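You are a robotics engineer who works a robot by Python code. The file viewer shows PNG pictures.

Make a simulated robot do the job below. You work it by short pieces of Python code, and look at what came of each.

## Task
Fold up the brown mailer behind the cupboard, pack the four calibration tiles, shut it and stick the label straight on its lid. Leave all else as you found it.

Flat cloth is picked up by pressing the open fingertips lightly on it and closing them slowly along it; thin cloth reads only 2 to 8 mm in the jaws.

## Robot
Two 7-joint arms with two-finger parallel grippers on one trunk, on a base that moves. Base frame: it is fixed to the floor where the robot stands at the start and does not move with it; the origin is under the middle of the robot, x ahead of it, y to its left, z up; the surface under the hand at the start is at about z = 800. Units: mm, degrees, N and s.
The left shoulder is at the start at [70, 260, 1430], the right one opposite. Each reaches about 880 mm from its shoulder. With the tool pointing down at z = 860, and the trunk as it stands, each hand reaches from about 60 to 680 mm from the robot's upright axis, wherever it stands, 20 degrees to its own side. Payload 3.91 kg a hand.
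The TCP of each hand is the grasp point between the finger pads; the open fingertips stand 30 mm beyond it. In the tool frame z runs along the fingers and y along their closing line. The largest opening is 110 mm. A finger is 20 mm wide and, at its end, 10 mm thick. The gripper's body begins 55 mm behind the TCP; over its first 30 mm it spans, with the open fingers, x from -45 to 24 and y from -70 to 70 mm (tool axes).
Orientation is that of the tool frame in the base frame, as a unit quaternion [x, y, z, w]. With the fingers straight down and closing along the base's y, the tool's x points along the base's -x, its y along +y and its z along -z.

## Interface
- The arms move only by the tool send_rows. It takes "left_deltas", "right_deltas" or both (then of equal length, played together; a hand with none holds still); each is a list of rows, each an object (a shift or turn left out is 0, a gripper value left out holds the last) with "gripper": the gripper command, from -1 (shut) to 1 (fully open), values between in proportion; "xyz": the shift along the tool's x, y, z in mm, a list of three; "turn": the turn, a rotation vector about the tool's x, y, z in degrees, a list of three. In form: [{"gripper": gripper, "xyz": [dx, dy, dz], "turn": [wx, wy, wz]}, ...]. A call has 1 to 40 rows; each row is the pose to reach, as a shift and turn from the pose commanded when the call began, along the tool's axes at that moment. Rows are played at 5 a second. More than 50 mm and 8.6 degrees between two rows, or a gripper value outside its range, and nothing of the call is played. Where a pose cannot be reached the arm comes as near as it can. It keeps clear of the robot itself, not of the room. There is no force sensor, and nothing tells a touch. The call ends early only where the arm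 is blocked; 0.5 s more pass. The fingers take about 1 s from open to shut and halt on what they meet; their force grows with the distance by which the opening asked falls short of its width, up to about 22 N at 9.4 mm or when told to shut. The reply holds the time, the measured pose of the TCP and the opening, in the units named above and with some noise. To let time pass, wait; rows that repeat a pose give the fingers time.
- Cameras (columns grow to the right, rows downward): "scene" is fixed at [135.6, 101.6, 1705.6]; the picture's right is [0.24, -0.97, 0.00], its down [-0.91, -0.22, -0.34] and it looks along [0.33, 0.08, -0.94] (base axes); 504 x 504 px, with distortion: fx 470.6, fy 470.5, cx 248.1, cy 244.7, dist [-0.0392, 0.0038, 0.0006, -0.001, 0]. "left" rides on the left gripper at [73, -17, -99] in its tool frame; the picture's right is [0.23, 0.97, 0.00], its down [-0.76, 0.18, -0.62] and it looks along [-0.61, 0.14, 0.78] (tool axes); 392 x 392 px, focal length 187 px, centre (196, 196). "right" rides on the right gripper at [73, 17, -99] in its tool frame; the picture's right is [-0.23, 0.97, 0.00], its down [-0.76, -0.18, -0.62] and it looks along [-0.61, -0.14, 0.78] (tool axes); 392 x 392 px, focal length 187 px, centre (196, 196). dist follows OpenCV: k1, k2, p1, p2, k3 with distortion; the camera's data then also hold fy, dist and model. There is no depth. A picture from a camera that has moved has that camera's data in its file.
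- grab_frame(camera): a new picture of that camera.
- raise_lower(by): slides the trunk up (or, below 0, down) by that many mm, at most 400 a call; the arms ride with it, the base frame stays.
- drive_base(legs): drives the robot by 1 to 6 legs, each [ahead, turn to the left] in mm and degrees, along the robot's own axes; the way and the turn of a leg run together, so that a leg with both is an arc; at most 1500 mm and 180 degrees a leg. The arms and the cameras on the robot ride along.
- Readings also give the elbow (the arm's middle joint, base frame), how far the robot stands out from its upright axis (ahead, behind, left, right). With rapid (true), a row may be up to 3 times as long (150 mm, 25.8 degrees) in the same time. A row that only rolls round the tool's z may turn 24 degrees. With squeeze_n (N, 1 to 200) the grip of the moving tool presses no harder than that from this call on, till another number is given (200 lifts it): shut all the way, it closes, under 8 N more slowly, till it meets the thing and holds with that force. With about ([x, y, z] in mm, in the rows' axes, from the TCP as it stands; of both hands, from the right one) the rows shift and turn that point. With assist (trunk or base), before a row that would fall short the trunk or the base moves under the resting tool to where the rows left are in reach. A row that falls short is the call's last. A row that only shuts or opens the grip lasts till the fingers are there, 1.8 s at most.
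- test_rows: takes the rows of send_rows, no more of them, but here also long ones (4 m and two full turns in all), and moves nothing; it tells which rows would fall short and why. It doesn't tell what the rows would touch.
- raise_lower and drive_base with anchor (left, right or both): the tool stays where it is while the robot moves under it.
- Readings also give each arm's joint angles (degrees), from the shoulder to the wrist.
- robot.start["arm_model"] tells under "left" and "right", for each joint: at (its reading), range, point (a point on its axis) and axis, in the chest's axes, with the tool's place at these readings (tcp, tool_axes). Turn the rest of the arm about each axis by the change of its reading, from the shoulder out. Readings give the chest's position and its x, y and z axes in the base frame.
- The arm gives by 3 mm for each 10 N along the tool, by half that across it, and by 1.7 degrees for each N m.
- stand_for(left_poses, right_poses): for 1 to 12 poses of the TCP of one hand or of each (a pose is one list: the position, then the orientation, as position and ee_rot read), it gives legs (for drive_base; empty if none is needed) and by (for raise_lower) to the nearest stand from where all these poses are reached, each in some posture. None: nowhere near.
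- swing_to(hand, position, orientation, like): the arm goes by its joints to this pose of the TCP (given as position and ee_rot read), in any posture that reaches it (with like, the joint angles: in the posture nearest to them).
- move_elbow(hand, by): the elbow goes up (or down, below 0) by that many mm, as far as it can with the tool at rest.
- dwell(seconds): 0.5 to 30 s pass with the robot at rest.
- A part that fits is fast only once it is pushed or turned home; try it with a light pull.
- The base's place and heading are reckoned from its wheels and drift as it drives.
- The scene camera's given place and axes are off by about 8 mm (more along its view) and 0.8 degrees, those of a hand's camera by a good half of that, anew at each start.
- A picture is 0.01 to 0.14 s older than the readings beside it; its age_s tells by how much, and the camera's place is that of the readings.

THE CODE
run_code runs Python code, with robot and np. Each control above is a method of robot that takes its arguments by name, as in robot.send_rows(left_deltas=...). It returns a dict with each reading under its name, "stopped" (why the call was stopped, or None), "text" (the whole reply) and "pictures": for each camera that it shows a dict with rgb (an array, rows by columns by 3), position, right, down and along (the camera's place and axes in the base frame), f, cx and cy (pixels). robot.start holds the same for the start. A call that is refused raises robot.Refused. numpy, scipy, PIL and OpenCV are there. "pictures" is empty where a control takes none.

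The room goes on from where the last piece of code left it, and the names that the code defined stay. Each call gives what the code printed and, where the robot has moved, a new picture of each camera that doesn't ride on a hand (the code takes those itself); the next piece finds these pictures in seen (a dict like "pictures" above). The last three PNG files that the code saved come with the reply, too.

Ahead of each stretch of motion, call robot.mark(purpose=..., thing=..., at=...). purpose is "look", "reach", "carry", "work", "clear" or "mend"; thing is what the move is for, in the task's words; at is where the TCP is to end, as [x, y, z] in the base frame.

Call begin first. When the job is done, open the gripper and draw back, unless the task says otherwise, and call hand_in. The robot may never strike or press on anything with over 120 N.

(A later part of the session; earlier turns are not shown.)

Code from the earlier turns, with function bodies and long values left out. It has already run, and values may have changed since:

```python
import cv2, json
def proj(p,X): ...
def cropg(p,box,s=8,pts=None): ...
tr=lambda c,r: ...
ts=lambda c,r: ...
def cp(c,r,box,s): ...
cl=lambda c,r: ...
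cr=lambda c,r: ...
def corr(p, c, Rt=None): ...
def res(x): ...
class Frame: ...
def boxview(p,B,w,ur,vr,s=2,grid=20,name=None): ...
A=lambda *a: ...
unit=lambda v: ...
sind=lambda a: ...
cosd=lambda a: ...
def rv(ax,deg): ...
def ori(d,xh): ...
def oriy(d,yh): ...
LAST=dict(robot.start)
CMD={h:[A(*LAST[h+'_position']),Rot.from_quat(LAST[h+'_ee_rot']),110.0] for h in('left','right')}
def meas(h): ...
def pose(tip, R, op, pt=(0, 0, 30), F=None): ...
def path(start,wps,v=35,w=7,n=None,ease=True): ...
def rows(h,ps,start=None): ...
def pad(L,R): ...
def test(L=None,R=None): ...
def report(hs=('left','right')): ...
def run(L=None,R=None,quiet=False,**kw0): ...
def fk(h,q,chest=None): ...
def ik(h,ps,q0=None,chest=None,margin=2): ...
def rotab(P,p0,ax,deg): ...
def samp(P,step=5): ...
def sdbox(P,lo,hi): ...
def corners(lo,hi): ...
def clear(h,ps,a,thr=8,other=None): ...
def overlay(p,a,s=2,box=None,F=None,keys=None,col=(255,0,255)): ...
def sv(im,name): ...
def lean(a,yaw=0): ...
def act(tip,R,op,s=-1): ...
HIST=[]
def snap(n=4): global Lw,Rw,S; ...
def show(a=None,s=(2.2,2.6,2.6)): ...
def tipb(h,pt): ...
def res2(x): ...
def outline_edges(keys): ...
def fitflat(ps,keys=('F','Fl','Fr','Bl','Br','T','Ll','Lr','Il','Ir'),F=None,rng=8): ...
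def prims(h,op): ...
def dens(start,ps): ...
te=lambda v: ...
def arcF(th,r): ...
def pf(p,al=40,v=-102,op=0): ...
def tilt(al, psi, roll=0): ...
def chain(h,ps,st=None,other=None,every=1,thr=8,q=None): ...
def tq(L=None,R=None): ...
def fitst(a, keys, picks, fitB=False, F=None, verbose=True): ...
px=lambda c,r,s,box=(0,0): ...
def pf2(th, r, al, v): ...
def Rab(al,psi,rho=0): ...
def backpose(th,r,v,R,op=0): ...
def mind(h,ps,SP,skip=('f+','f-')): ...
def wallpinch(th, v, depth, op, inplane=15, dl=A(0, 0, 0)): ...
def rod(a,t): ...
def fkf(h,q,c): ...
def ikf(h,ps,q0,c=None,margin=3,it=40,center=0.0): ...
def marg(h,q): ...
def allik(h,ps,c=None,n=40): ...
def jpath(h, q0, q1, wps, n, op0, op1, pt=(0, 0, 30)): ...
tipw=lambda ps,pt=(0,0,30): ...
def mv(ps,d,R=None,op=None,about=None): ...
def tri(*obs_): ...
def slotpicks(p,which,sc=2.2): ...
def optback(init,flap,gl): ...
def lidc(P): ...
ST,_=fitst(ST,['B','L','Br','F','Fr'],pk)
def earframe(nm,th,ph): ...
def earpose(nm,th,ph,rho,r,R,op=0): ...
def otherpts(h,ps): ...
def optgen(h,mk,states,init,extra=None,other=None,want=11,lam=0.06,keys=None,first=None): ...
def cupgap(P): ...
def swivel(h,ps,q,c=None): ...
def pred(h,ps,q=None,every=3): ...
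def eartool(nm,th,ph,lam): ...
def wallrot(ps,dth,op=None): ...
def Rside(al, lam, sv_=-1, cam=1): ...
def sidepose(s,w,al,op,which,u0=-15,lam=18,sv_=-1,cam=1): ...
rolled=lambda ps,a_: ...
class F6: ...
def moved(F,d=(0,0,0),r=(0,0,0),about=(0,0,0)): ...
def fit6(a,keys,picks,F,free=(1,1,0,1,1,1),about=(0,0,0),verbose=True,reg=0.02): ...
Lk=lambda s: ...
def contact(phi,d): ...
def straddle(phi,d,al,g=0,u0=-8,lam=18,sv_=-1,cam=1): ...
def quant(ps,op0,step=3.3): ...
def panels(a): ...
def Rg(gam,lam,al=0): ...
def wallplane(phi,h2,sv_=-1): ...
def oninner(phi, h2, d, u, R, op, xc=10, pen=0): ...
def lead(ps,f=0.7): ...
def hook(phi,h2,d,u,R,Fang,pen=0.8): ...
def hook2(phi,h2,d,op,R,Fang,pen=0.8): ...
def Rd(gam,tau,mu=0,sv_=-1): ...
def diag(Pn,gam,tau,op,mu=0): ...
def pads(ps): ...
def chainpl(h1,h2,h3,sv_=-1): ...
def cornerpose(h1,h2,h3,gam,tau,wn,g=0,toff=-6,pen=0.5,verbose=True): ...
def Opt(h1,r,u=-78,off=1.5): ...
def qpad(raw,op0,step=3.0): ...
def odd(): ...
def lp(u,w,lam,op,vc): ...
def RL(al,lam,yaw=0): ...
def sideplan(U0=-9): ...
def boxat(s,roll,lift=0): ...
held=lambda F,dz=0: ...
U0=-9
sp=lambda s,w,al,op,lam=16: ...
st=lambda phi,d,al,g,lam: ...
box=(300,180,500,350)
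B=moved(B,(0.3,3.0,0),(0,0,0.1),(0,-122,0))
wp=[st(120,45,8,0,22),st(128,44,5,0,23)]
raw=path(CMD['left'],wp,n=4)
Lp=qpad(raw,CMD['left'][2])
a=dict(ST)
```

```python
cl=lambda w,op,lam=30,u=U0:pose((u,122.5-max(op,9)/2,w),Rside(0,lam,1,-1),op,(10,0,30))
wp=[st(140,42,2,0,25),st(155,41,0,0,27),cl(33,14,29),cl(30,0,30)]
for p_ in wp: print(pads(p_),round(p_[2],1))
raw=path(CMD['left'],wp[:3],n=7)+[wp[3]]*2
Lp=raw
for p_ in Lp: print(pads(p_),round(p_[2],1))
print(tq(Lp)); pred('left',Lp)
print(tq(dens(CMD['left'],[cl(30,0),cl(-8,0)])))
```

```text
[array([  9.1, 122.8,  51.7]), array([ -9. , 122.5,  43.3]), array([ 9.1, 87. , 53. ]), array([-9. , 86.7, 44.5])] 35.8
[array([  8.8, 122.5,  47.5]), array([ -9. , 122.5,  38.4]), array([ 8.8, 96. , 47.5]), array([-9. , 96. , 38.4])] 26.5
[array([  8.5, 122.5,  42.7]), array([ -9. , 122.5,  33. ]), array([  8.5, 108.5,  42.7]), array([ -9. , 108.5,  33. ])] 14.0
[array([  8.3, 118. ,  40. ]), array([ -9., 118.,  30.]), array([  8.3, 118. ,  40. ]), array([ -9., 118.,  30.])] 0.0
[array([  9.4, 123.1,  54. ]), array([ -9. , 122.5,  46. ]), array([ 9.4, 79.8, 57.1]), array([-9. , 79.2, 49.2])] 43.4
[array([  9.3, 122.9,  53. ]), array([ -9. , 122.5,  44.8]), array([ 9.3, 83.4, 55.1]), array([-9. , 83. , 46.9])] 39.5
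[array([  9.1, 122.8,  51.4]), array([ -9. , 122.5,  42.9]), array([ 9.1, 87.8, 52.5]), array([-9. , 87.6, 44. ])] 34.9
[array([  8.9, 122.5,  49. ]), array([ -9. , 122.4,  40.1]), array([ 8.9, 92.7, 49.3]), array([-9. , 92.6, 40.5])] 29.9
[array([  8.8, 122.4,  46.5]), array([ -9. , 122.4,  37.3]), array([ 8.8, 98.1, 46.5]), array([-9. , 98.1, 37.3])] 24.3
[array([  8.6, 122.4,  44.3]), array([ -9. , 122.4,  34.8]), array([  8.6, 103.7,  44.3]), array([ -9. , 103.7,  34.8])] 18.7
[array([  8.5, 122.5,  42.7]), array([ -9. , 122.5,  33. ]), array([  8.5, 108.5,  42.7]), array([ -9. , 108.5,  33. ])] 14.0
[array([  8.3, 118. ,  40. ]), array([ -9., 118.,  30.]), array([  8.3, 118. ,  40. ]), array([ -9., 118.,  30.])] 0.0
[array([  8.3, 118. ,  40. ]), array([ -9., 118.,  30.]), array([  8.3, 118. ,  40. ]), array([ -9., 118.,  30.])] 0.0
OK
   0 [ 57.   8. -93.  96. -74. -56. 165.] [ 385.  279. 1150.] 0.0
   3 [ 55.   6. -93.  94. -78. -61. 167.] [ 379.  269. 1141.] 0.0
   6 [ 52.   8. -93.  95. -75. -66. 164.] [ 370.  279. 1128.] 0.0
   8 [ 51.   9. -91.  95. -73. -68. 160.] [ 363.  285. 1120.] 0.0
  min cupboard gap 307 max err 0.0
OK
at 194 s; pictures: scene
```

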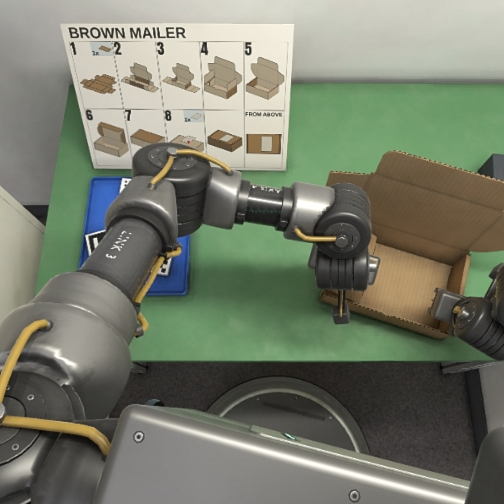

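```python
Lp=lead(raw,0.5)
run(Lp)
snap(4)
a=dict(ST); a.update(Ol=90,Il=180,Sl=90)
sv(overlay(S,a,6,box),'s.png'); sv(overlay(Lw,a,2.6),'l.png')
```

```text
left pos [441.2  24.  875. ] err(box) [-1.12 -3.28 10.52] roterr [-1.24 -0.35  0.07] open 17.8 q [55.7, 7.3, -97.1, 96.9, -73.8, -64.9, 168.1]
right pos [ 424.8 -207.7  845.7] err(box) [-0.84  1.08  2.98] roterr [ 0.59 -0.12 -0.02] open 9.1 q [66.2, 28.4, -119.9, 109.5, -49.2, -58.3, -13.7]
t 196.1 chest [-2.7, -0.3, 1359.9] base [0.5, 0.5, -0.1]
at 196 s; pictures: scene, s.png, l.png
```

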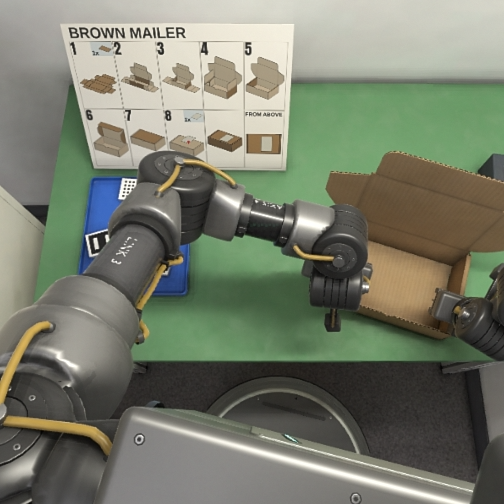

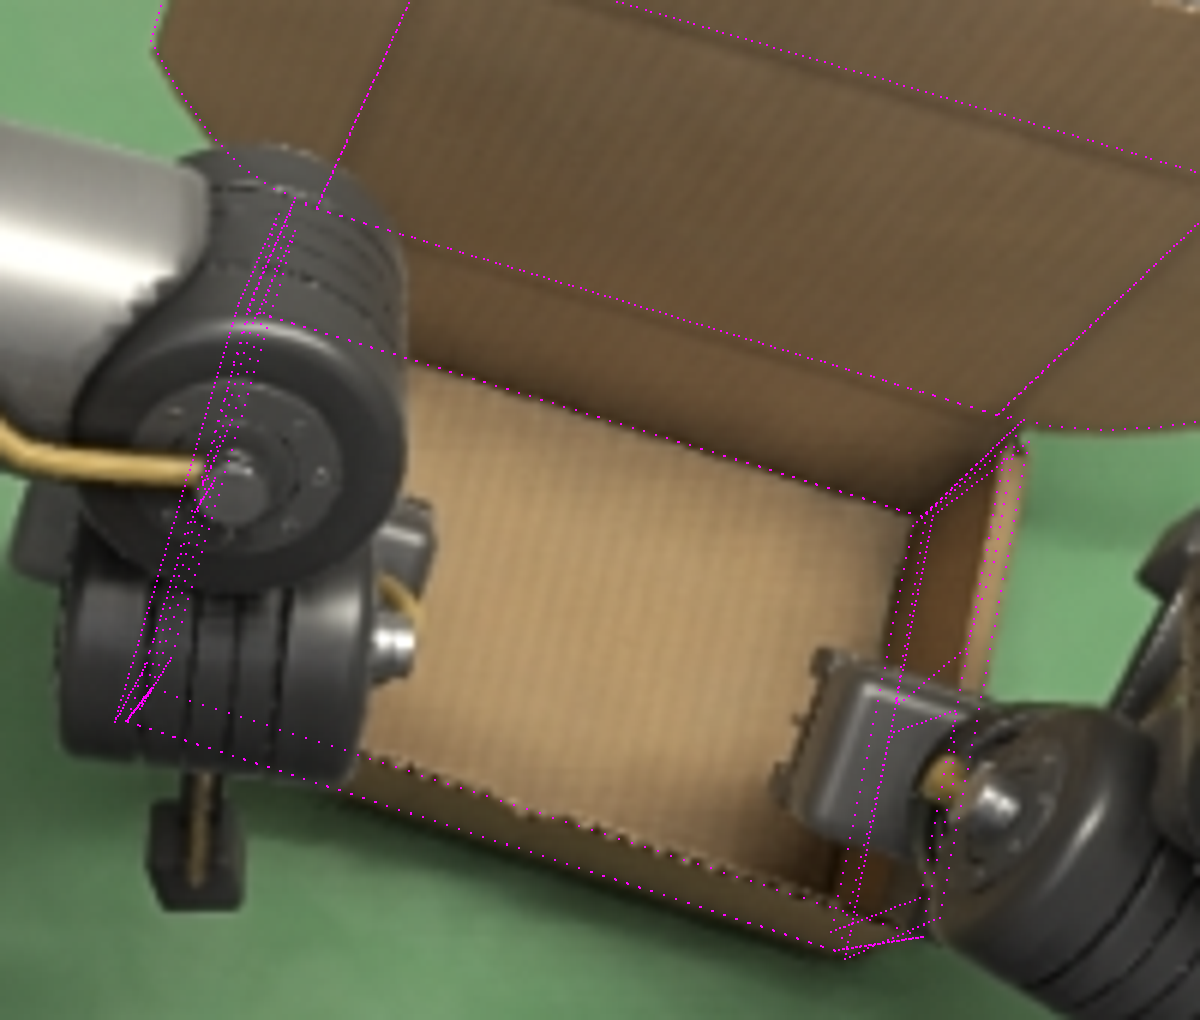

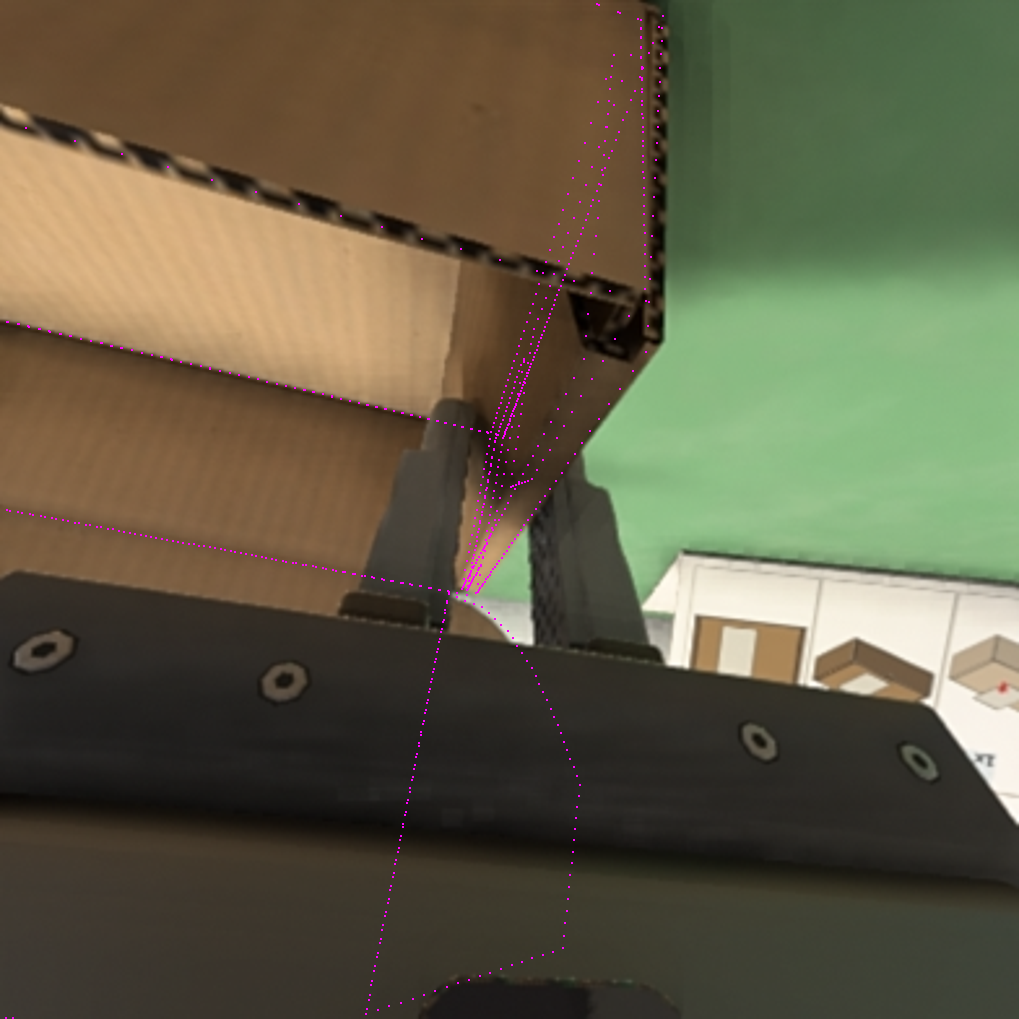

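```python
Lp=[cl(36,0),cl(41,0),cl(42,0),cl(42,0)]
print(tq(Lp))
run(Lp)
snap(4)
sv(overlay(Lw,a,2.6),'l.png')
```

```text
OK
left pos [439.3  27.  879.3] err(box) [-3.26 -0.44  2.82] roterr [-0.57  0.04  0.14] open 16.8 q [55.4, 6.6, -95.7, 97.3, -79.1, -65.2, 171.9]
right pos [ 423.5 -204.1  846. ] err(box) [-2.43  4.56  3.28] roterr [ 1.1  -0.21  0.33] open 9.1 q [66.2, 28.6, -120.1, 109.9, -48.1, -58.4, -14.5]
t 197.2 chest [-0.3, 1.1, 1360.1] base [0.3, 0.5, -0.1]
at 197 s; pictures: scene, l.png
```

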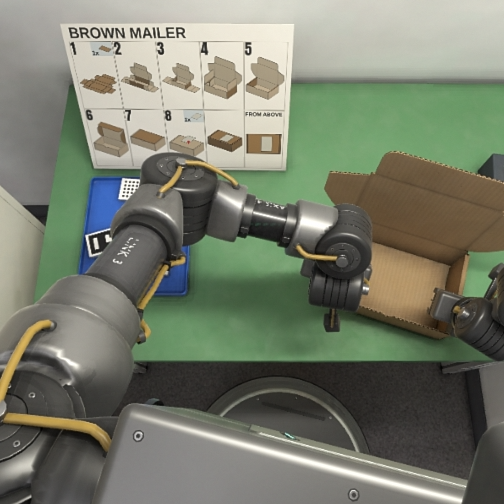

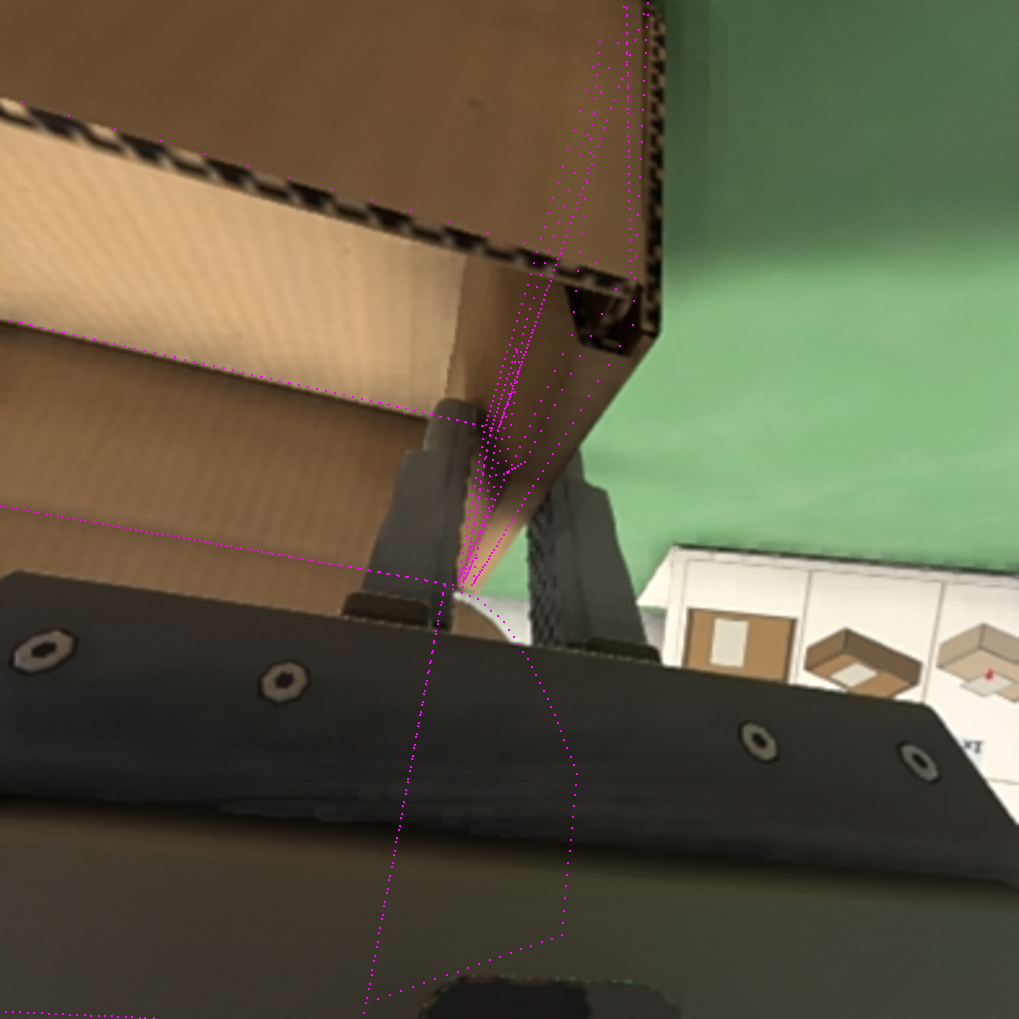

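```python
cl2=lambda w,op,vo=123.5,lam=30,u=U0:pose((u,vo-max(op,9)/2,w),Rside(0,lam,1,-1),op,(10,0,30))
Lp=[cl2(42,24,127),cl2(40,26,126),cl2(32,26,124.5),cl2(23,26,124),cl2(16,26,124),cl2(16,20,124),cl2(16,13,124),cl2(16,0,123.5),cl2(16,0,123.5),cl2(16,0,123.5)]
Lp=lead(Lp,0.6)
for p_ in Lp: print(pads(p_),round(p_[2],1))
print(tq(Lp))
run(Lp)
snap(4)
sv(overlay(Lw,a,2.6),'l.png')
```

```text
[array([  8.3, 127.6,  52. ]), array([ -9. , 127.6,  42. ]), array([  8.3, 102.4,  52. ]), array([ -9. , 102.4,  42. ])] 25.2
[array([  8.3, 126. ,  50. ]), array([ -9., 126.,  40.]), array([  8.3, 100. ,  50. ]), array([ -9., 100.,  40.])] 26.0
[array([  8.3, 124.5,  42. ]), array([ -9. , 124.5,  32. ]), array([ 8.3, 98.5, 42. ]), array([-9. , 98.5, 32. ])] 26.0
[array([  8.3, 124. ,  33. ]), array([ -9., 124.,  23.]), array([ 8.3, 98. , 33. ]), array([-9., 98., 23.])] 26.0
[array([  8.3, 122.2,  26. ]), array([ -9. , 122.2,  16. ]), array([ 8.3, 99.8, 26. ]), array([-9. , 99.8, 16. ])] 22.4
[array([  8.3, 121.9,  26. ]), array([ -9. , 121.9,  16. ]), array([  8.3, 106.1,  26. ]), array([ -9. , 106.1,  16. ])] 15.8
[array([  8.3, 120.1,  26. ]), array([ -9. , 120.1,  16. ]), array([  8.3, 114.9,  26. ]), array([ -9. , 114.9,  16. ])] 5.2
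[array([  8.3, 119. ,  26. ]), array([ -9., 119.,  16.]), array([  8.3, 119. ,  26. ]), array([ -9., 119.,  16.])] 0.0
[array([  8.3, 119. ,  26. ]), array([ -9., 119.,  16.]), array([  8.3, 119. ,  26. ]), array([ -9., 119.,  16.])] 0.0
[array([  8.3, 119. ,  26. ]), array([ -9., 119.,  16.]), array([  8.3, 119. ,  26. ]), array([ -9., 119.,  16.])] 0.0
OK
left pos [440.3  23.8 858.1] err(box) [-2.   -4.55  7.62] roterr [-1.08 -0.2  -0.12] open 19.8 q [49.6, 9.8, -91.8, 95.1, -65.8, -69.0, 154.0]
right pos [ 424.8 -205.3  845.2] err(box) [-1.03  3.47  2.48] roterr [ 0.8  -0.22  0.14] open 9.1 q [66.0, 28.3, -120.1, 109.4, -48.4, -58.4, -14.4]
t 199.4 chest [-1.5, -0.6, 1362.1] base [0.4, 0.5, -0.1]
at 199 s; pictures: scene, l.png
```

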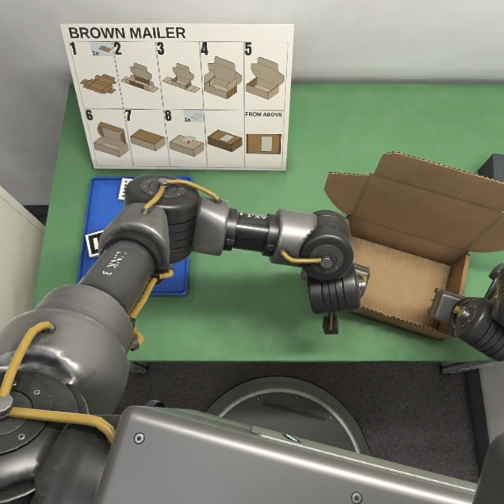

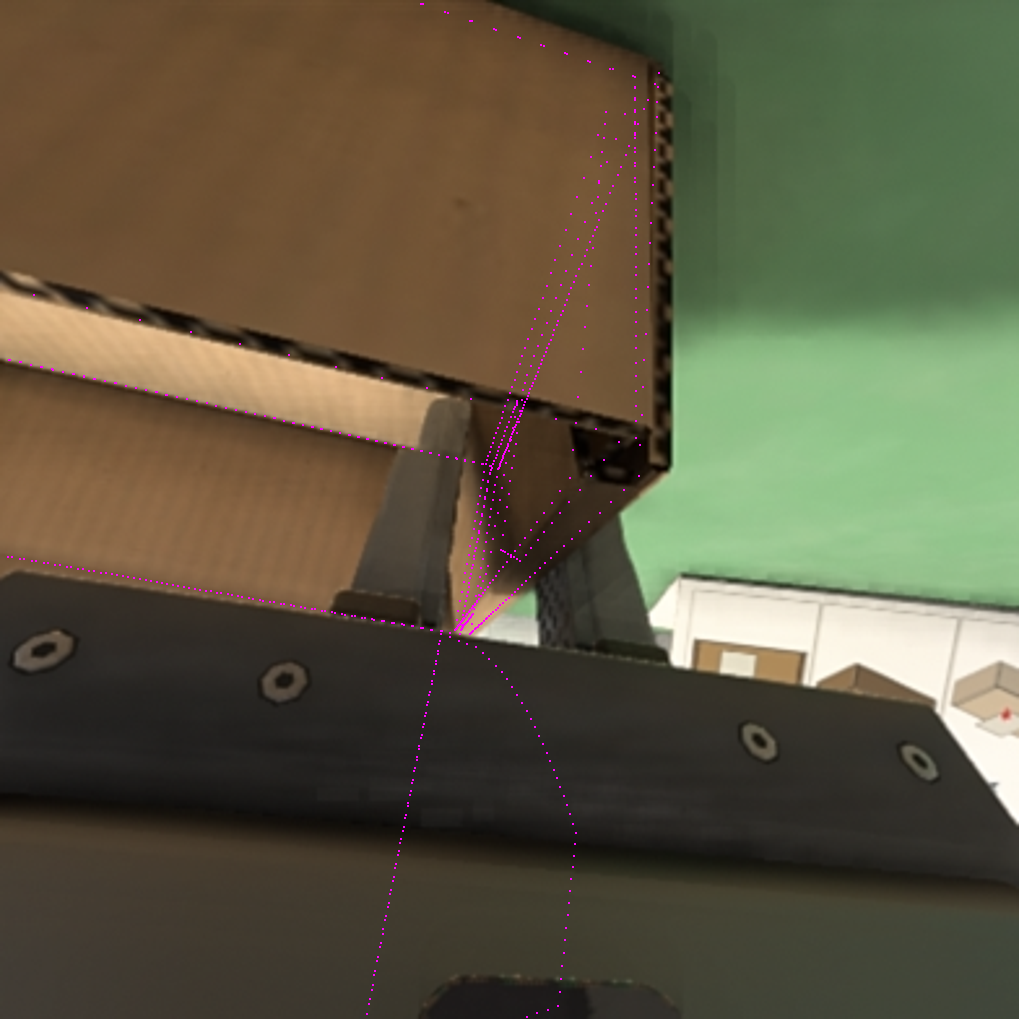

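```python
snap(10)
def enh(p,box,s,g=0.6):
    im=cropg(p,box,s).astype(float)/255; return (np.clip(im**g,0,1)*255).astype(np.uint8)
sv(enh(Lw,(150,130,290,260),8,0.55),'l.png')
sv(enh(Rw,(0,180,110,360),6,0.6),'r.png')
h=HIST[-3][0]['left']; sv(enh(h,(150,70,290,240),7,0.55),'h.png')
```

```text
at 199 s; pictures: l.png, r.png, h.png
```

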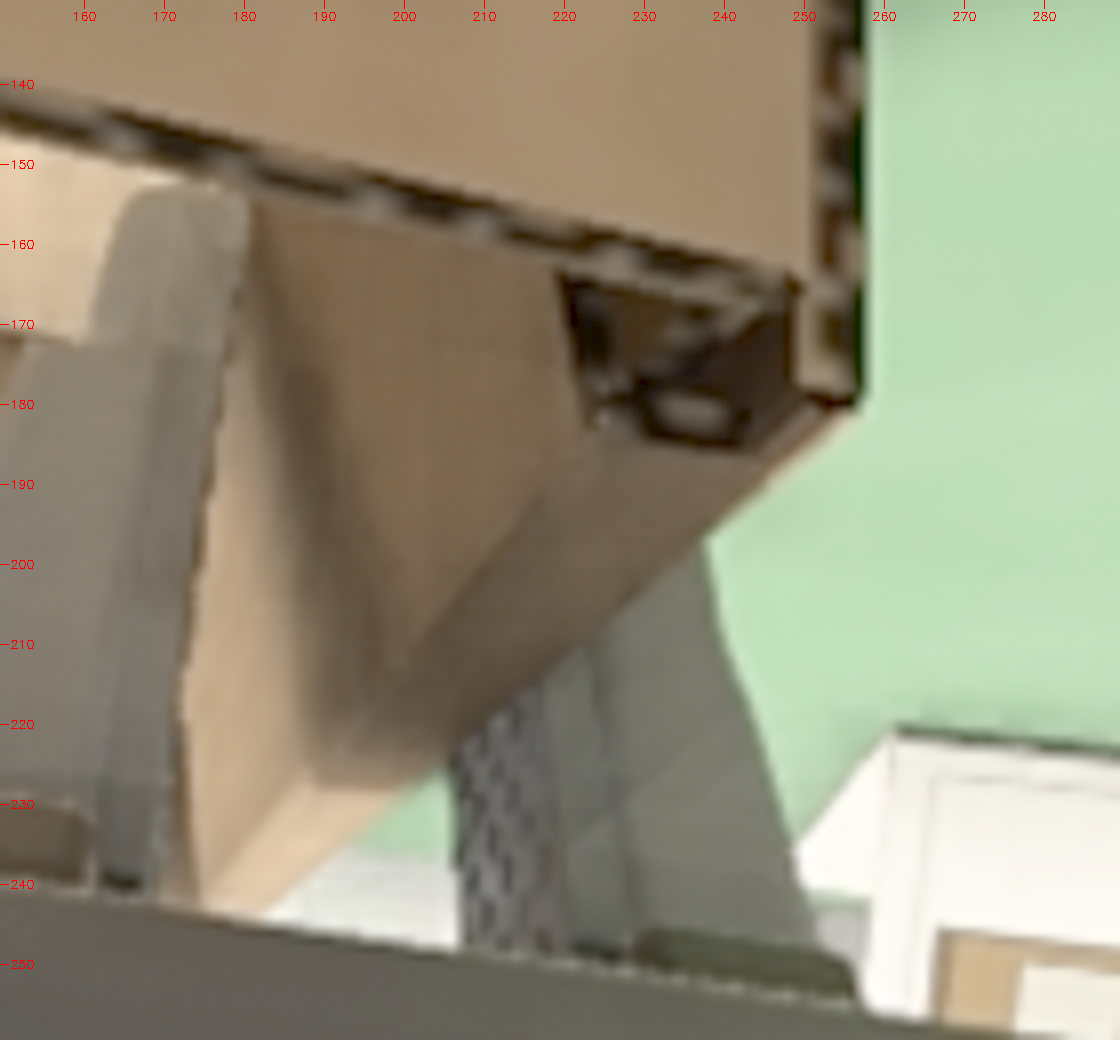

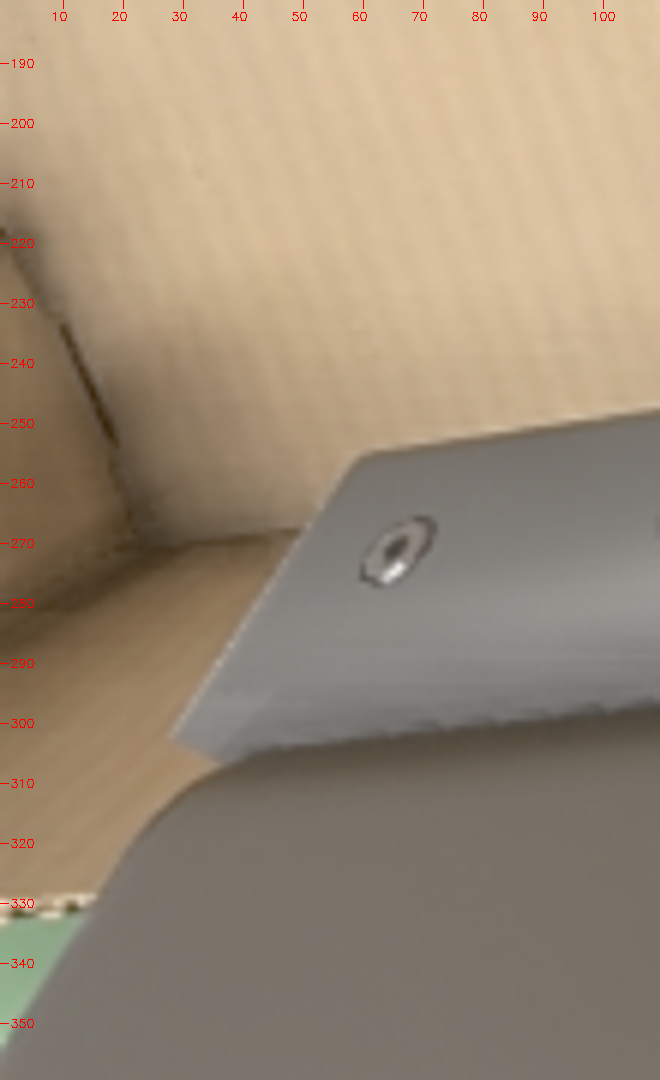

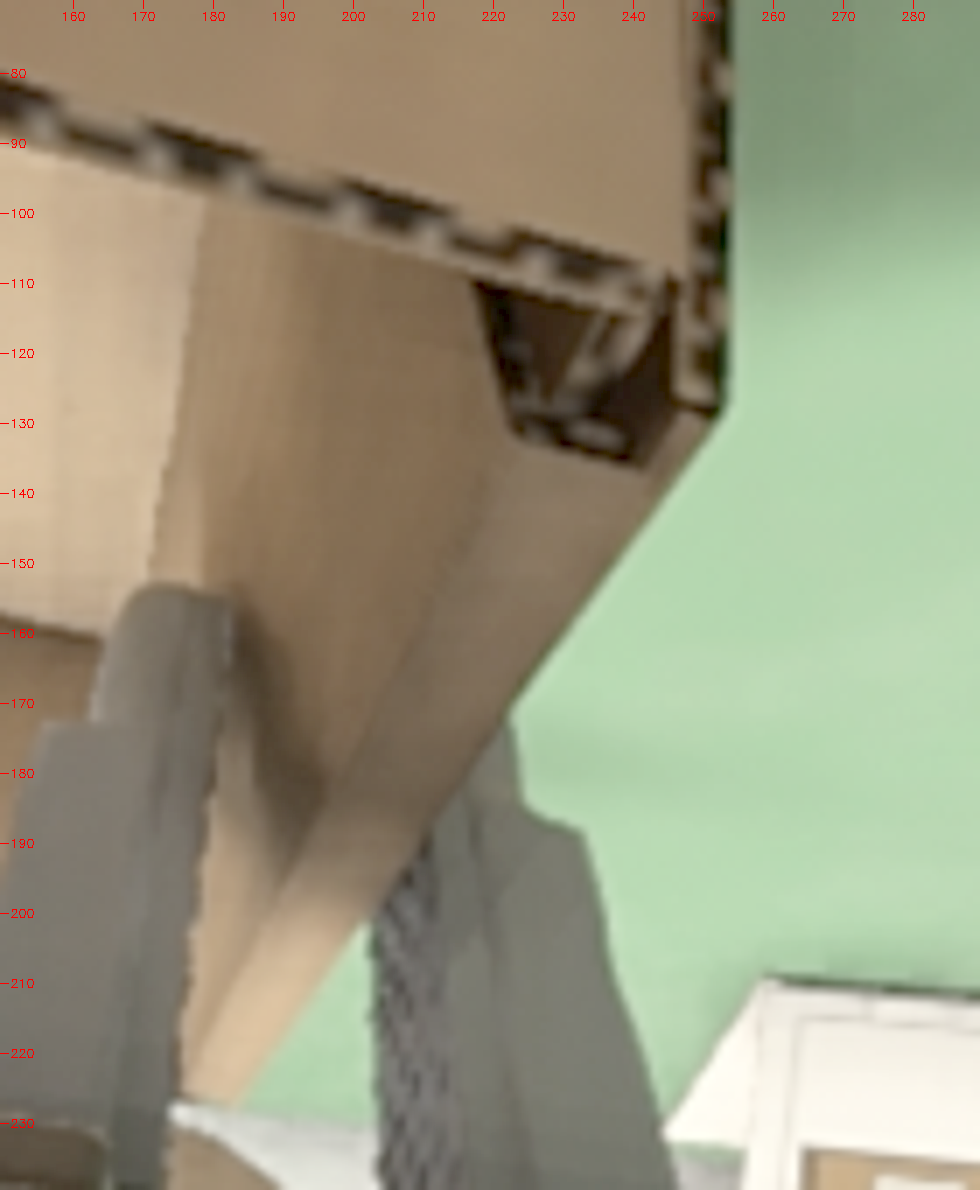

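```python
Lp=[cl2(21,0,124),cl2(26,0,124.5),cl2(28,0,124.5),cl2(28,0,124.5)]
print(tq(Lp))
run(Lp)
snap(6)
sv(overlay(Lw,a,2.6),'l.png'); sv(enh(Rw,(0,180,110,360),6,0.6),'r.png')
```

```text
OK
left pos [441.   28.7 863. ] err(box) [-1.7  -0.61  0.52] roterr [ 0.07  0.32 -0.05] open 9.1 q [44.9, 9.8, -83.0, 95.1, -73.1, -72.6, 151.8]
right pos [ 424.2 -205.5  845.7] err(box) [-1.61  3.22  2.98] roterr [ 0.91 -0.33  0.17] open 9.1 q [66.0, 28.5, -120.2, 109.8, -48.0, -58.7, -14.6]
t 201.0 chest [-0.3, 0.5, 1361.3] base [0.4, 0.5, -0.1]
at 201 s; pictures: scene, l.png, r.png
```

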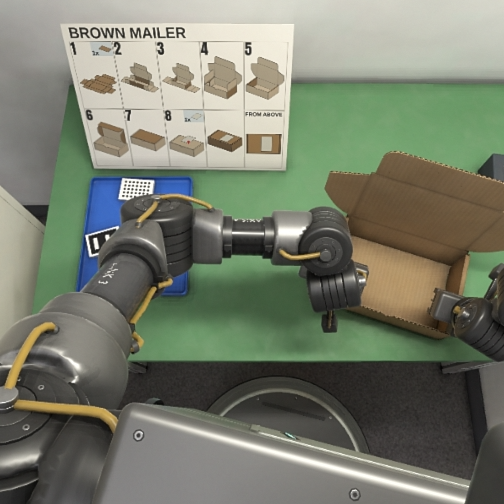

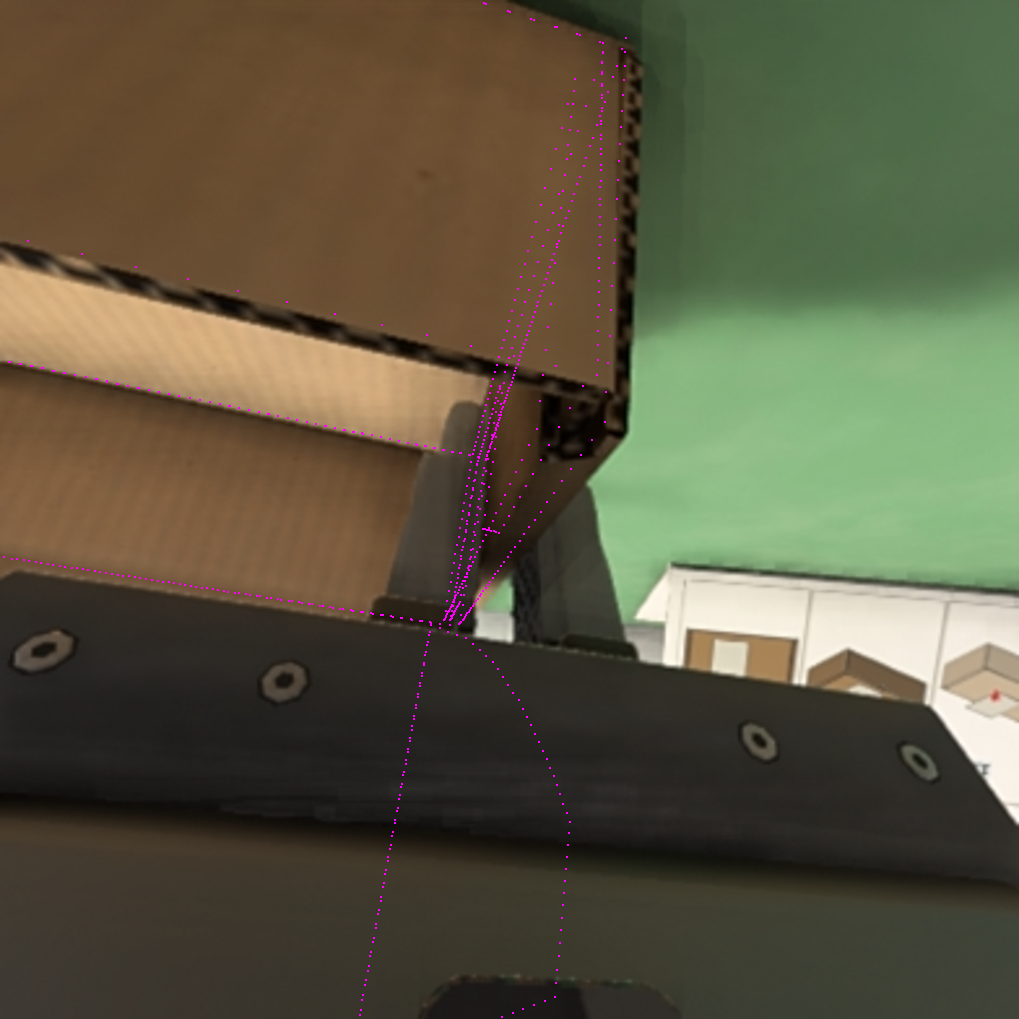

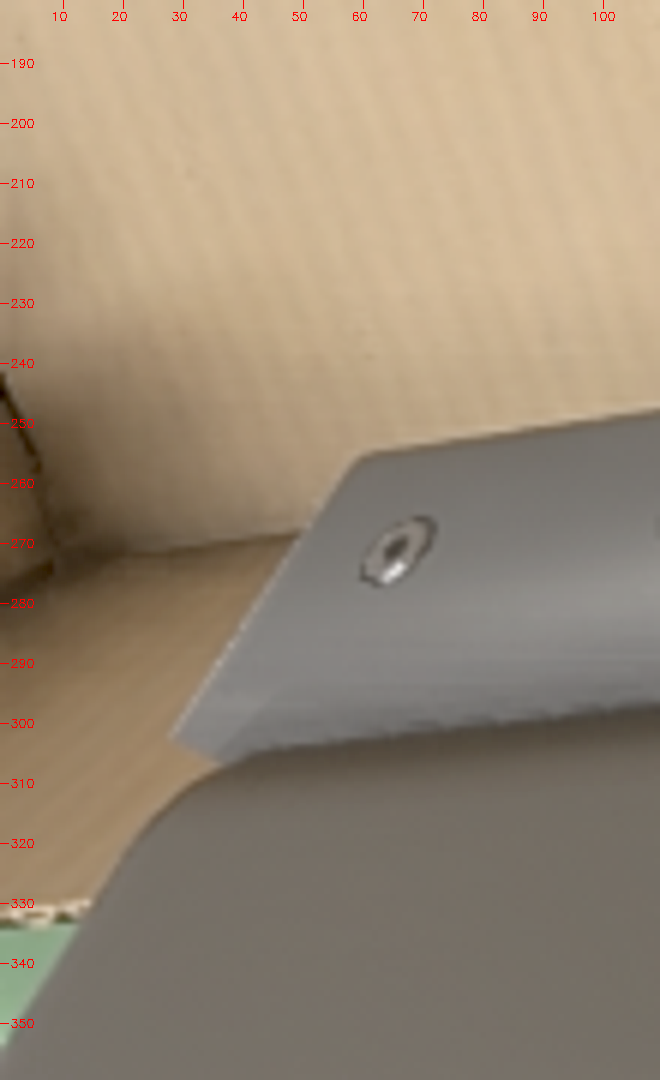

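```python
Lp=[cl2(w_,0,124) for w_ in(21,12,4,-3,-7,-7)]
print(tq(Lp))
run(Lp)
print(LAST['text'][:600])
print(tipb('left',(10,0,30)))
snap(6)
sv(overlay(Lw,a,2.6),'l.png'); sv(enh(Rw,(0,180,110,360),6,0.6),'r.png')
```

```text
OK
left pos [440.3  28.1 839.9] err(box) [-2.35 -0.77 12.42] roterr [-0.24  0.53 -0.25] open 9.5 q [46.9, 10.8, -90.5, 92.3, -58.4, -69.2, 143.9]
right pos [ 422.1 -207.7  846.1] err(box) [-3.53  0.86  3.38] roterr [ 0.72 -0.47  0.  ] open 9.2 q [65.9, 28.4, -120.2, 109.4, -48.3, -58.6, -14.4]
t 202.3 chest [-4.5, 0.8, 1361.6] base [0.4, 0.5, -0.1]
t: 202.3
left_position: [440.3, 28.1, 839.9]
left_ee_rot: [0.041, 0.966, -0.013, 0.254]
left_opening: 9.5
left_joint angles: [46.9, 10.8, -90.5, 92.3, -58.4, -69.2, 143.9]
left_elbow: [345.3, 301.5, 1100.7]
right_position: [422.1, -207.7, 846.1]
right_ee_rot: [0.973, -0.039, 0.226, 0.009]
right_opening: 9.2
right_joint angles: [65.9, 28.4, -120.2, 109.4, -48.3, -58.6, -14.4]
right_elbow: [378.8, -416.7, 1204.3]
left joints allow a turn about the tool's z of: [360.0, -190.0]
trunk travel left (down, up): [-872.0, 68.0]
robot x, y, heading: [0.4, 0.5, -0.1]
stands out: [464.0, 284.0, 357.0, 493.
[-11.64 118.57   5.36]
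at 202 s; pictures: scene, l.png, r.png
```

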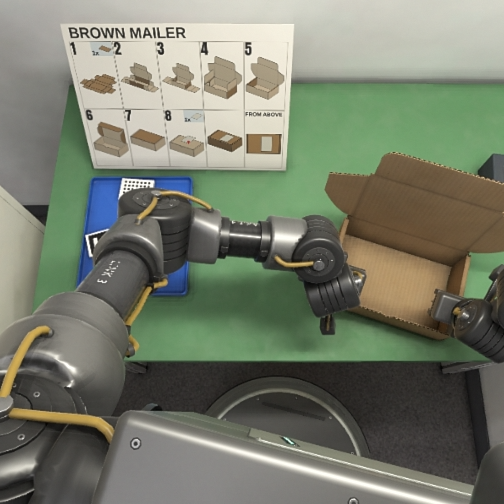

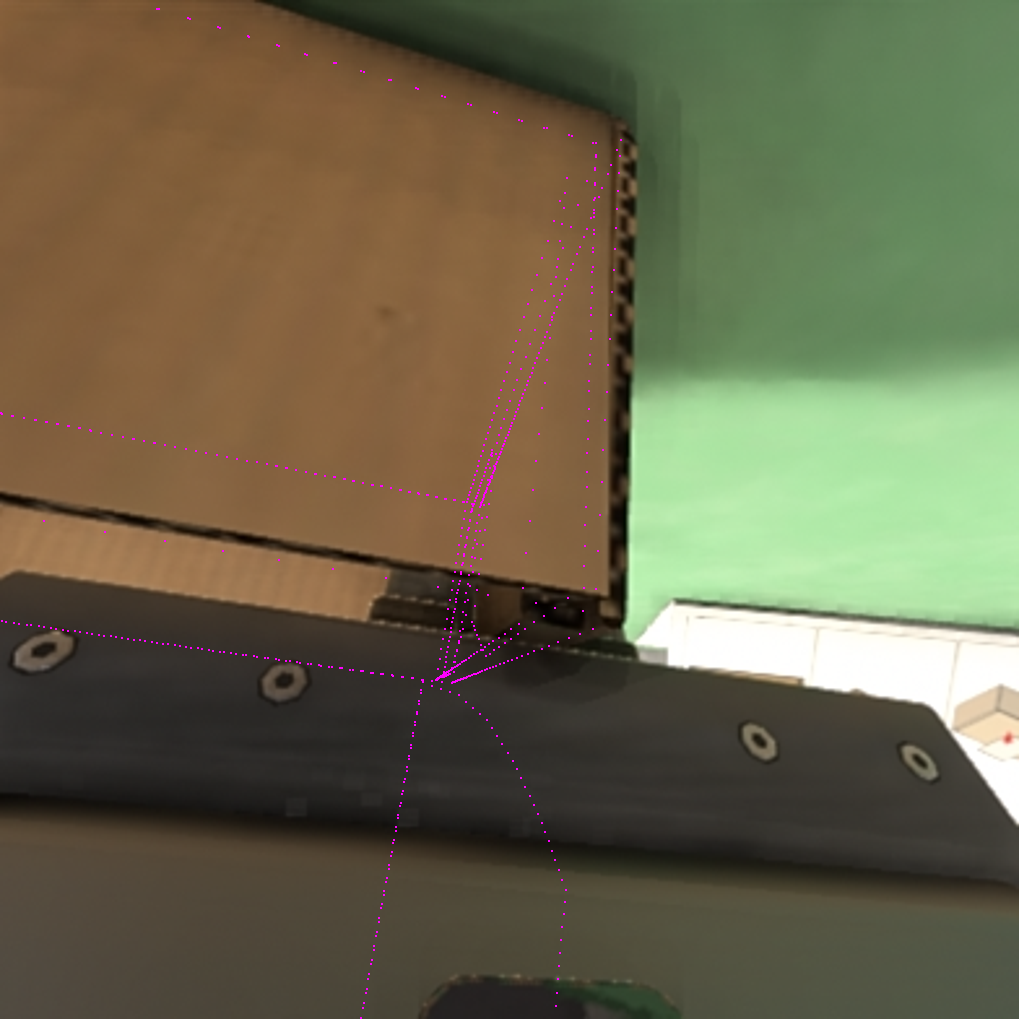

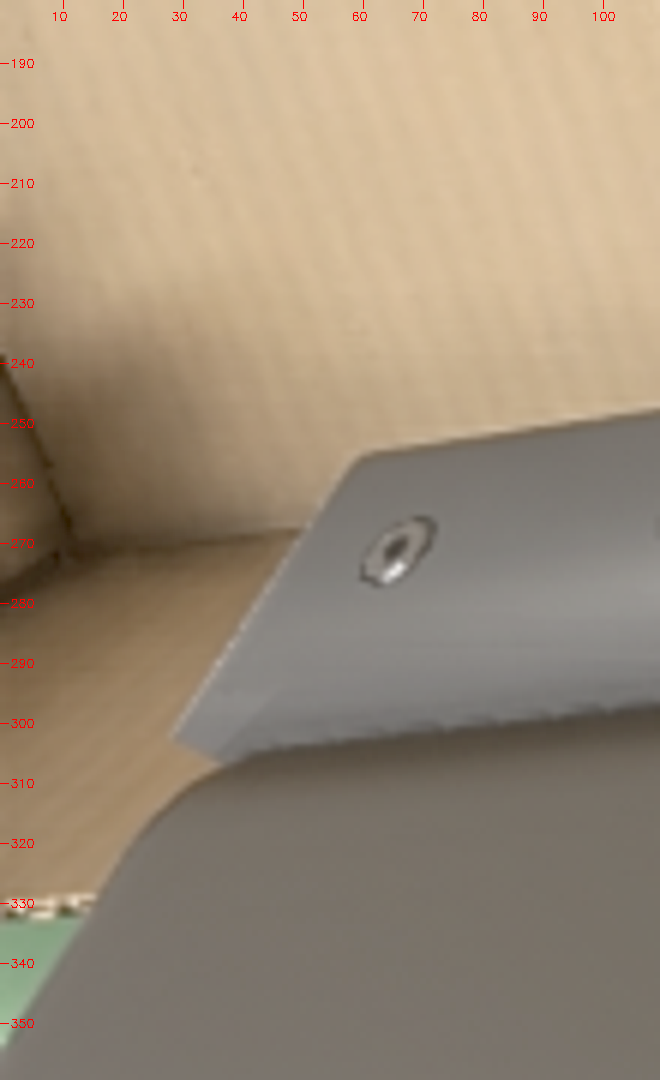

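```python
print(LAST['text'][600:])
c3=lambda w,op,vc=118.5,lam=30,u=U0:pose((u,vc,w),Rside(0,lam,1,-1),op,(10,0,30))
robot.mark(purpose='clear',thing='left side wall of the brown mailer',at=[float(x) for x in c3(30,24)[0]])
Lp=[c3(-2,12),c3(5,22),c3(10,24),c3(22,24,118),c3(34,24,117.5)]
print(tq(Lp))
run(Lp)
snap(6)
sv(overlay(Lw,None,2.6),'l.png'); sv(enh(Rw,(0,180,110,360),6,0.6),'r.png')
```

```text
0]
chest position: [-4.5, 0.8, 1361.6]
chest axes: [[1.0, 0.0, 0.0033], [0.0, 1.0, -0.0001], [-0.0033, 0.0001, 1.0]]
OK
left pos [440.2  26.9 869.5] err(box) [-2.35  0.03  1.02] roterr [-0.03  0.06 -0.08] open 23.5 q [40.9, 9.6, -76.3, 95.4, -75.6, -76.0, 147.7]
right pos [ 422.5 -207.4  843.8] err(box) [-3.15  1.19  1.08] roterr [ 0.47 -0.48  0.06] open 9.1 q [65.9, 28.4, -120.2, 109.7, -48.6, -59.0, -14.1]
t 204.5 chest [-0.5, 0.6, 1362.2] base [0.4, 0.5, -0.1]
at 204 s; pictures: scene, l.png, r.png
```

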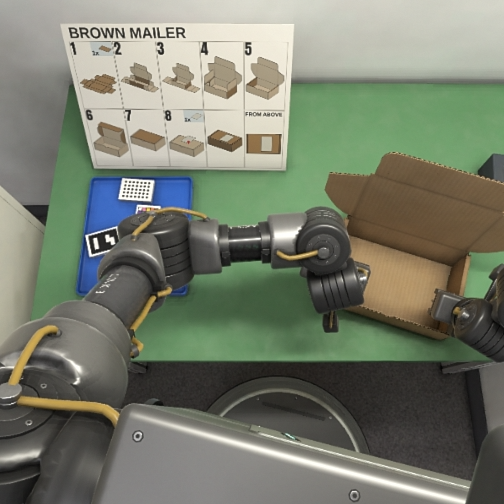

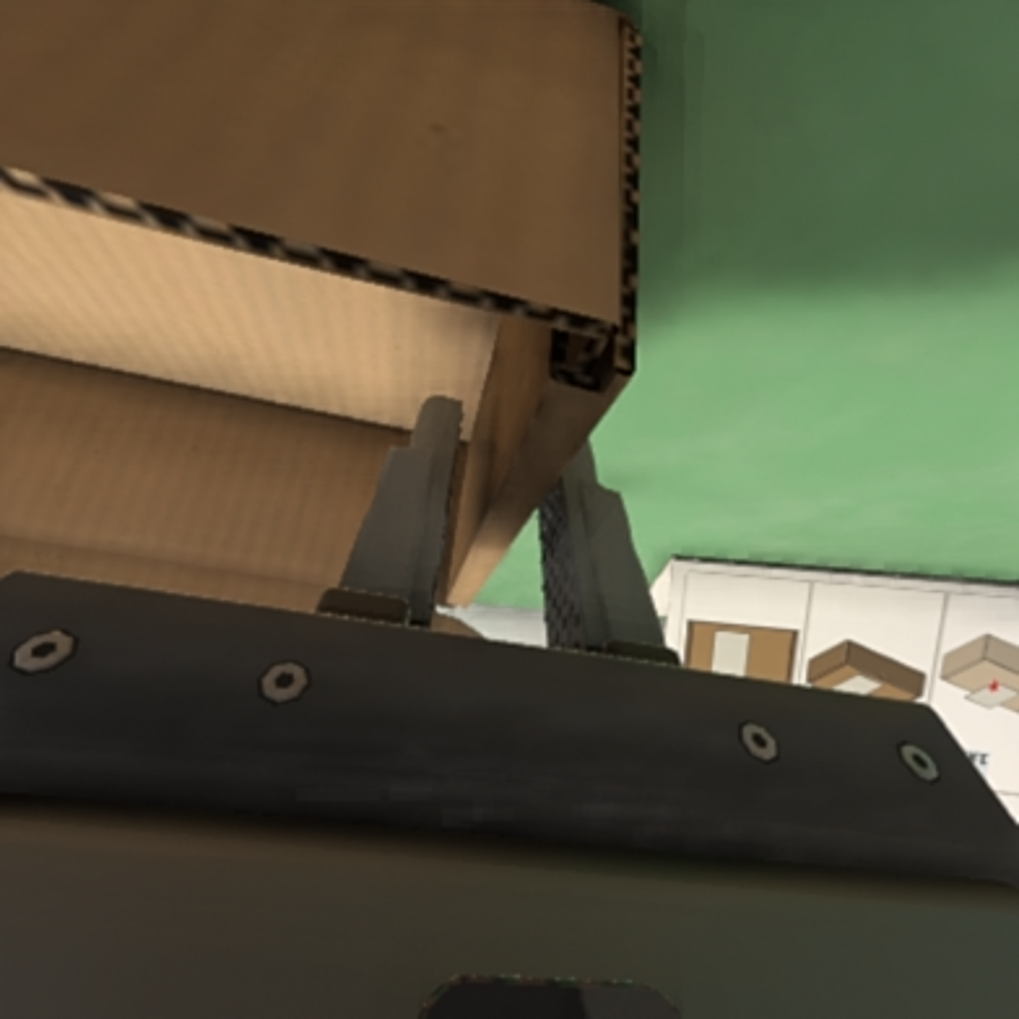

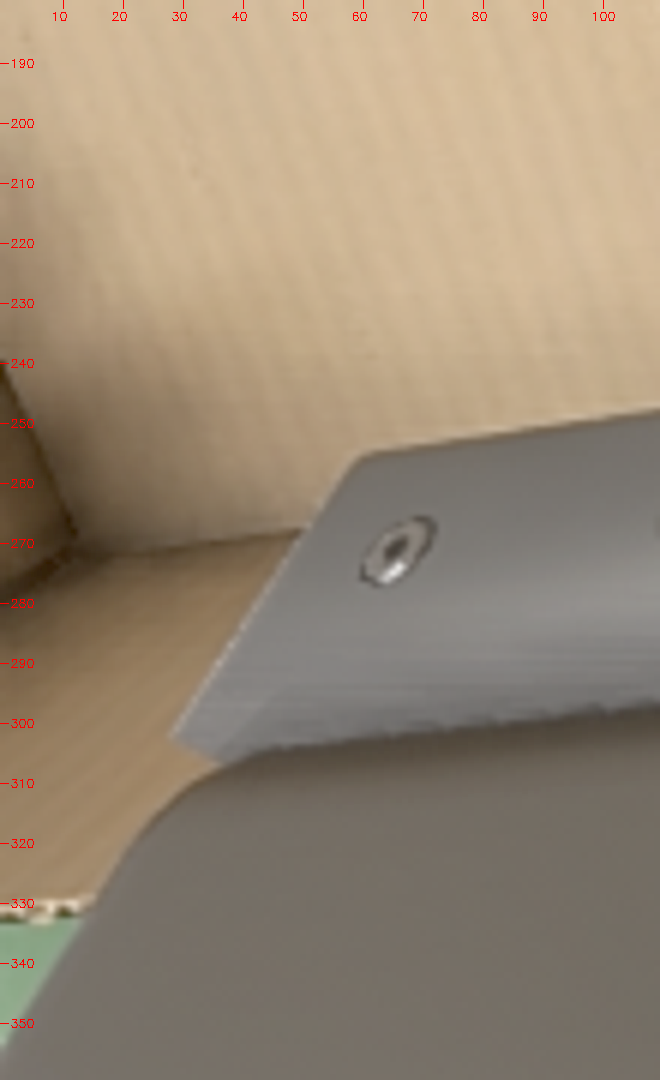

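```python
ST.update(Ol=90,Il=180,Sl=90)
print(len(HIST))
tb=(70,170,200,300)
ims=[]
for i,(raw,l) in enumerate(HIST):
    im=raw['scene']['rgb'][tb[1]:tb[3],tb[0]:tb[2]].copy(); cv2.putText(im,str(i),(2,12),0,0.45,(255,255,0),1); ims.append(im)
n=len(ims); cols=9
while len(ims)%cols: ims.append(np.zeros_like(ims[0]))
sv(np.vstack([np.hstack(ims[i:i+cols]) for i in range(0,len(ims),cols)]),'g.png')
# which hand pictures see the tiles
for i,(raw,l) in enumerate(HIST):
    p=raw['left']; c=[]
    for t in [(520,458,815),(456,414,815),(392,484,815),(378,373,815)]:
        d=A(*t)-p['position']
        if d@p['along']>30:
            q=proj(p,A(*t)[None])[0]
            if 0<q[0]<392 and 0<q[1]<235: c.append((int(np.linalg.norm(d)),int(q[0]),int(q[1])))
    if c: print(i,c)
```

```text
66
at 204 s; pictures: g.png
```

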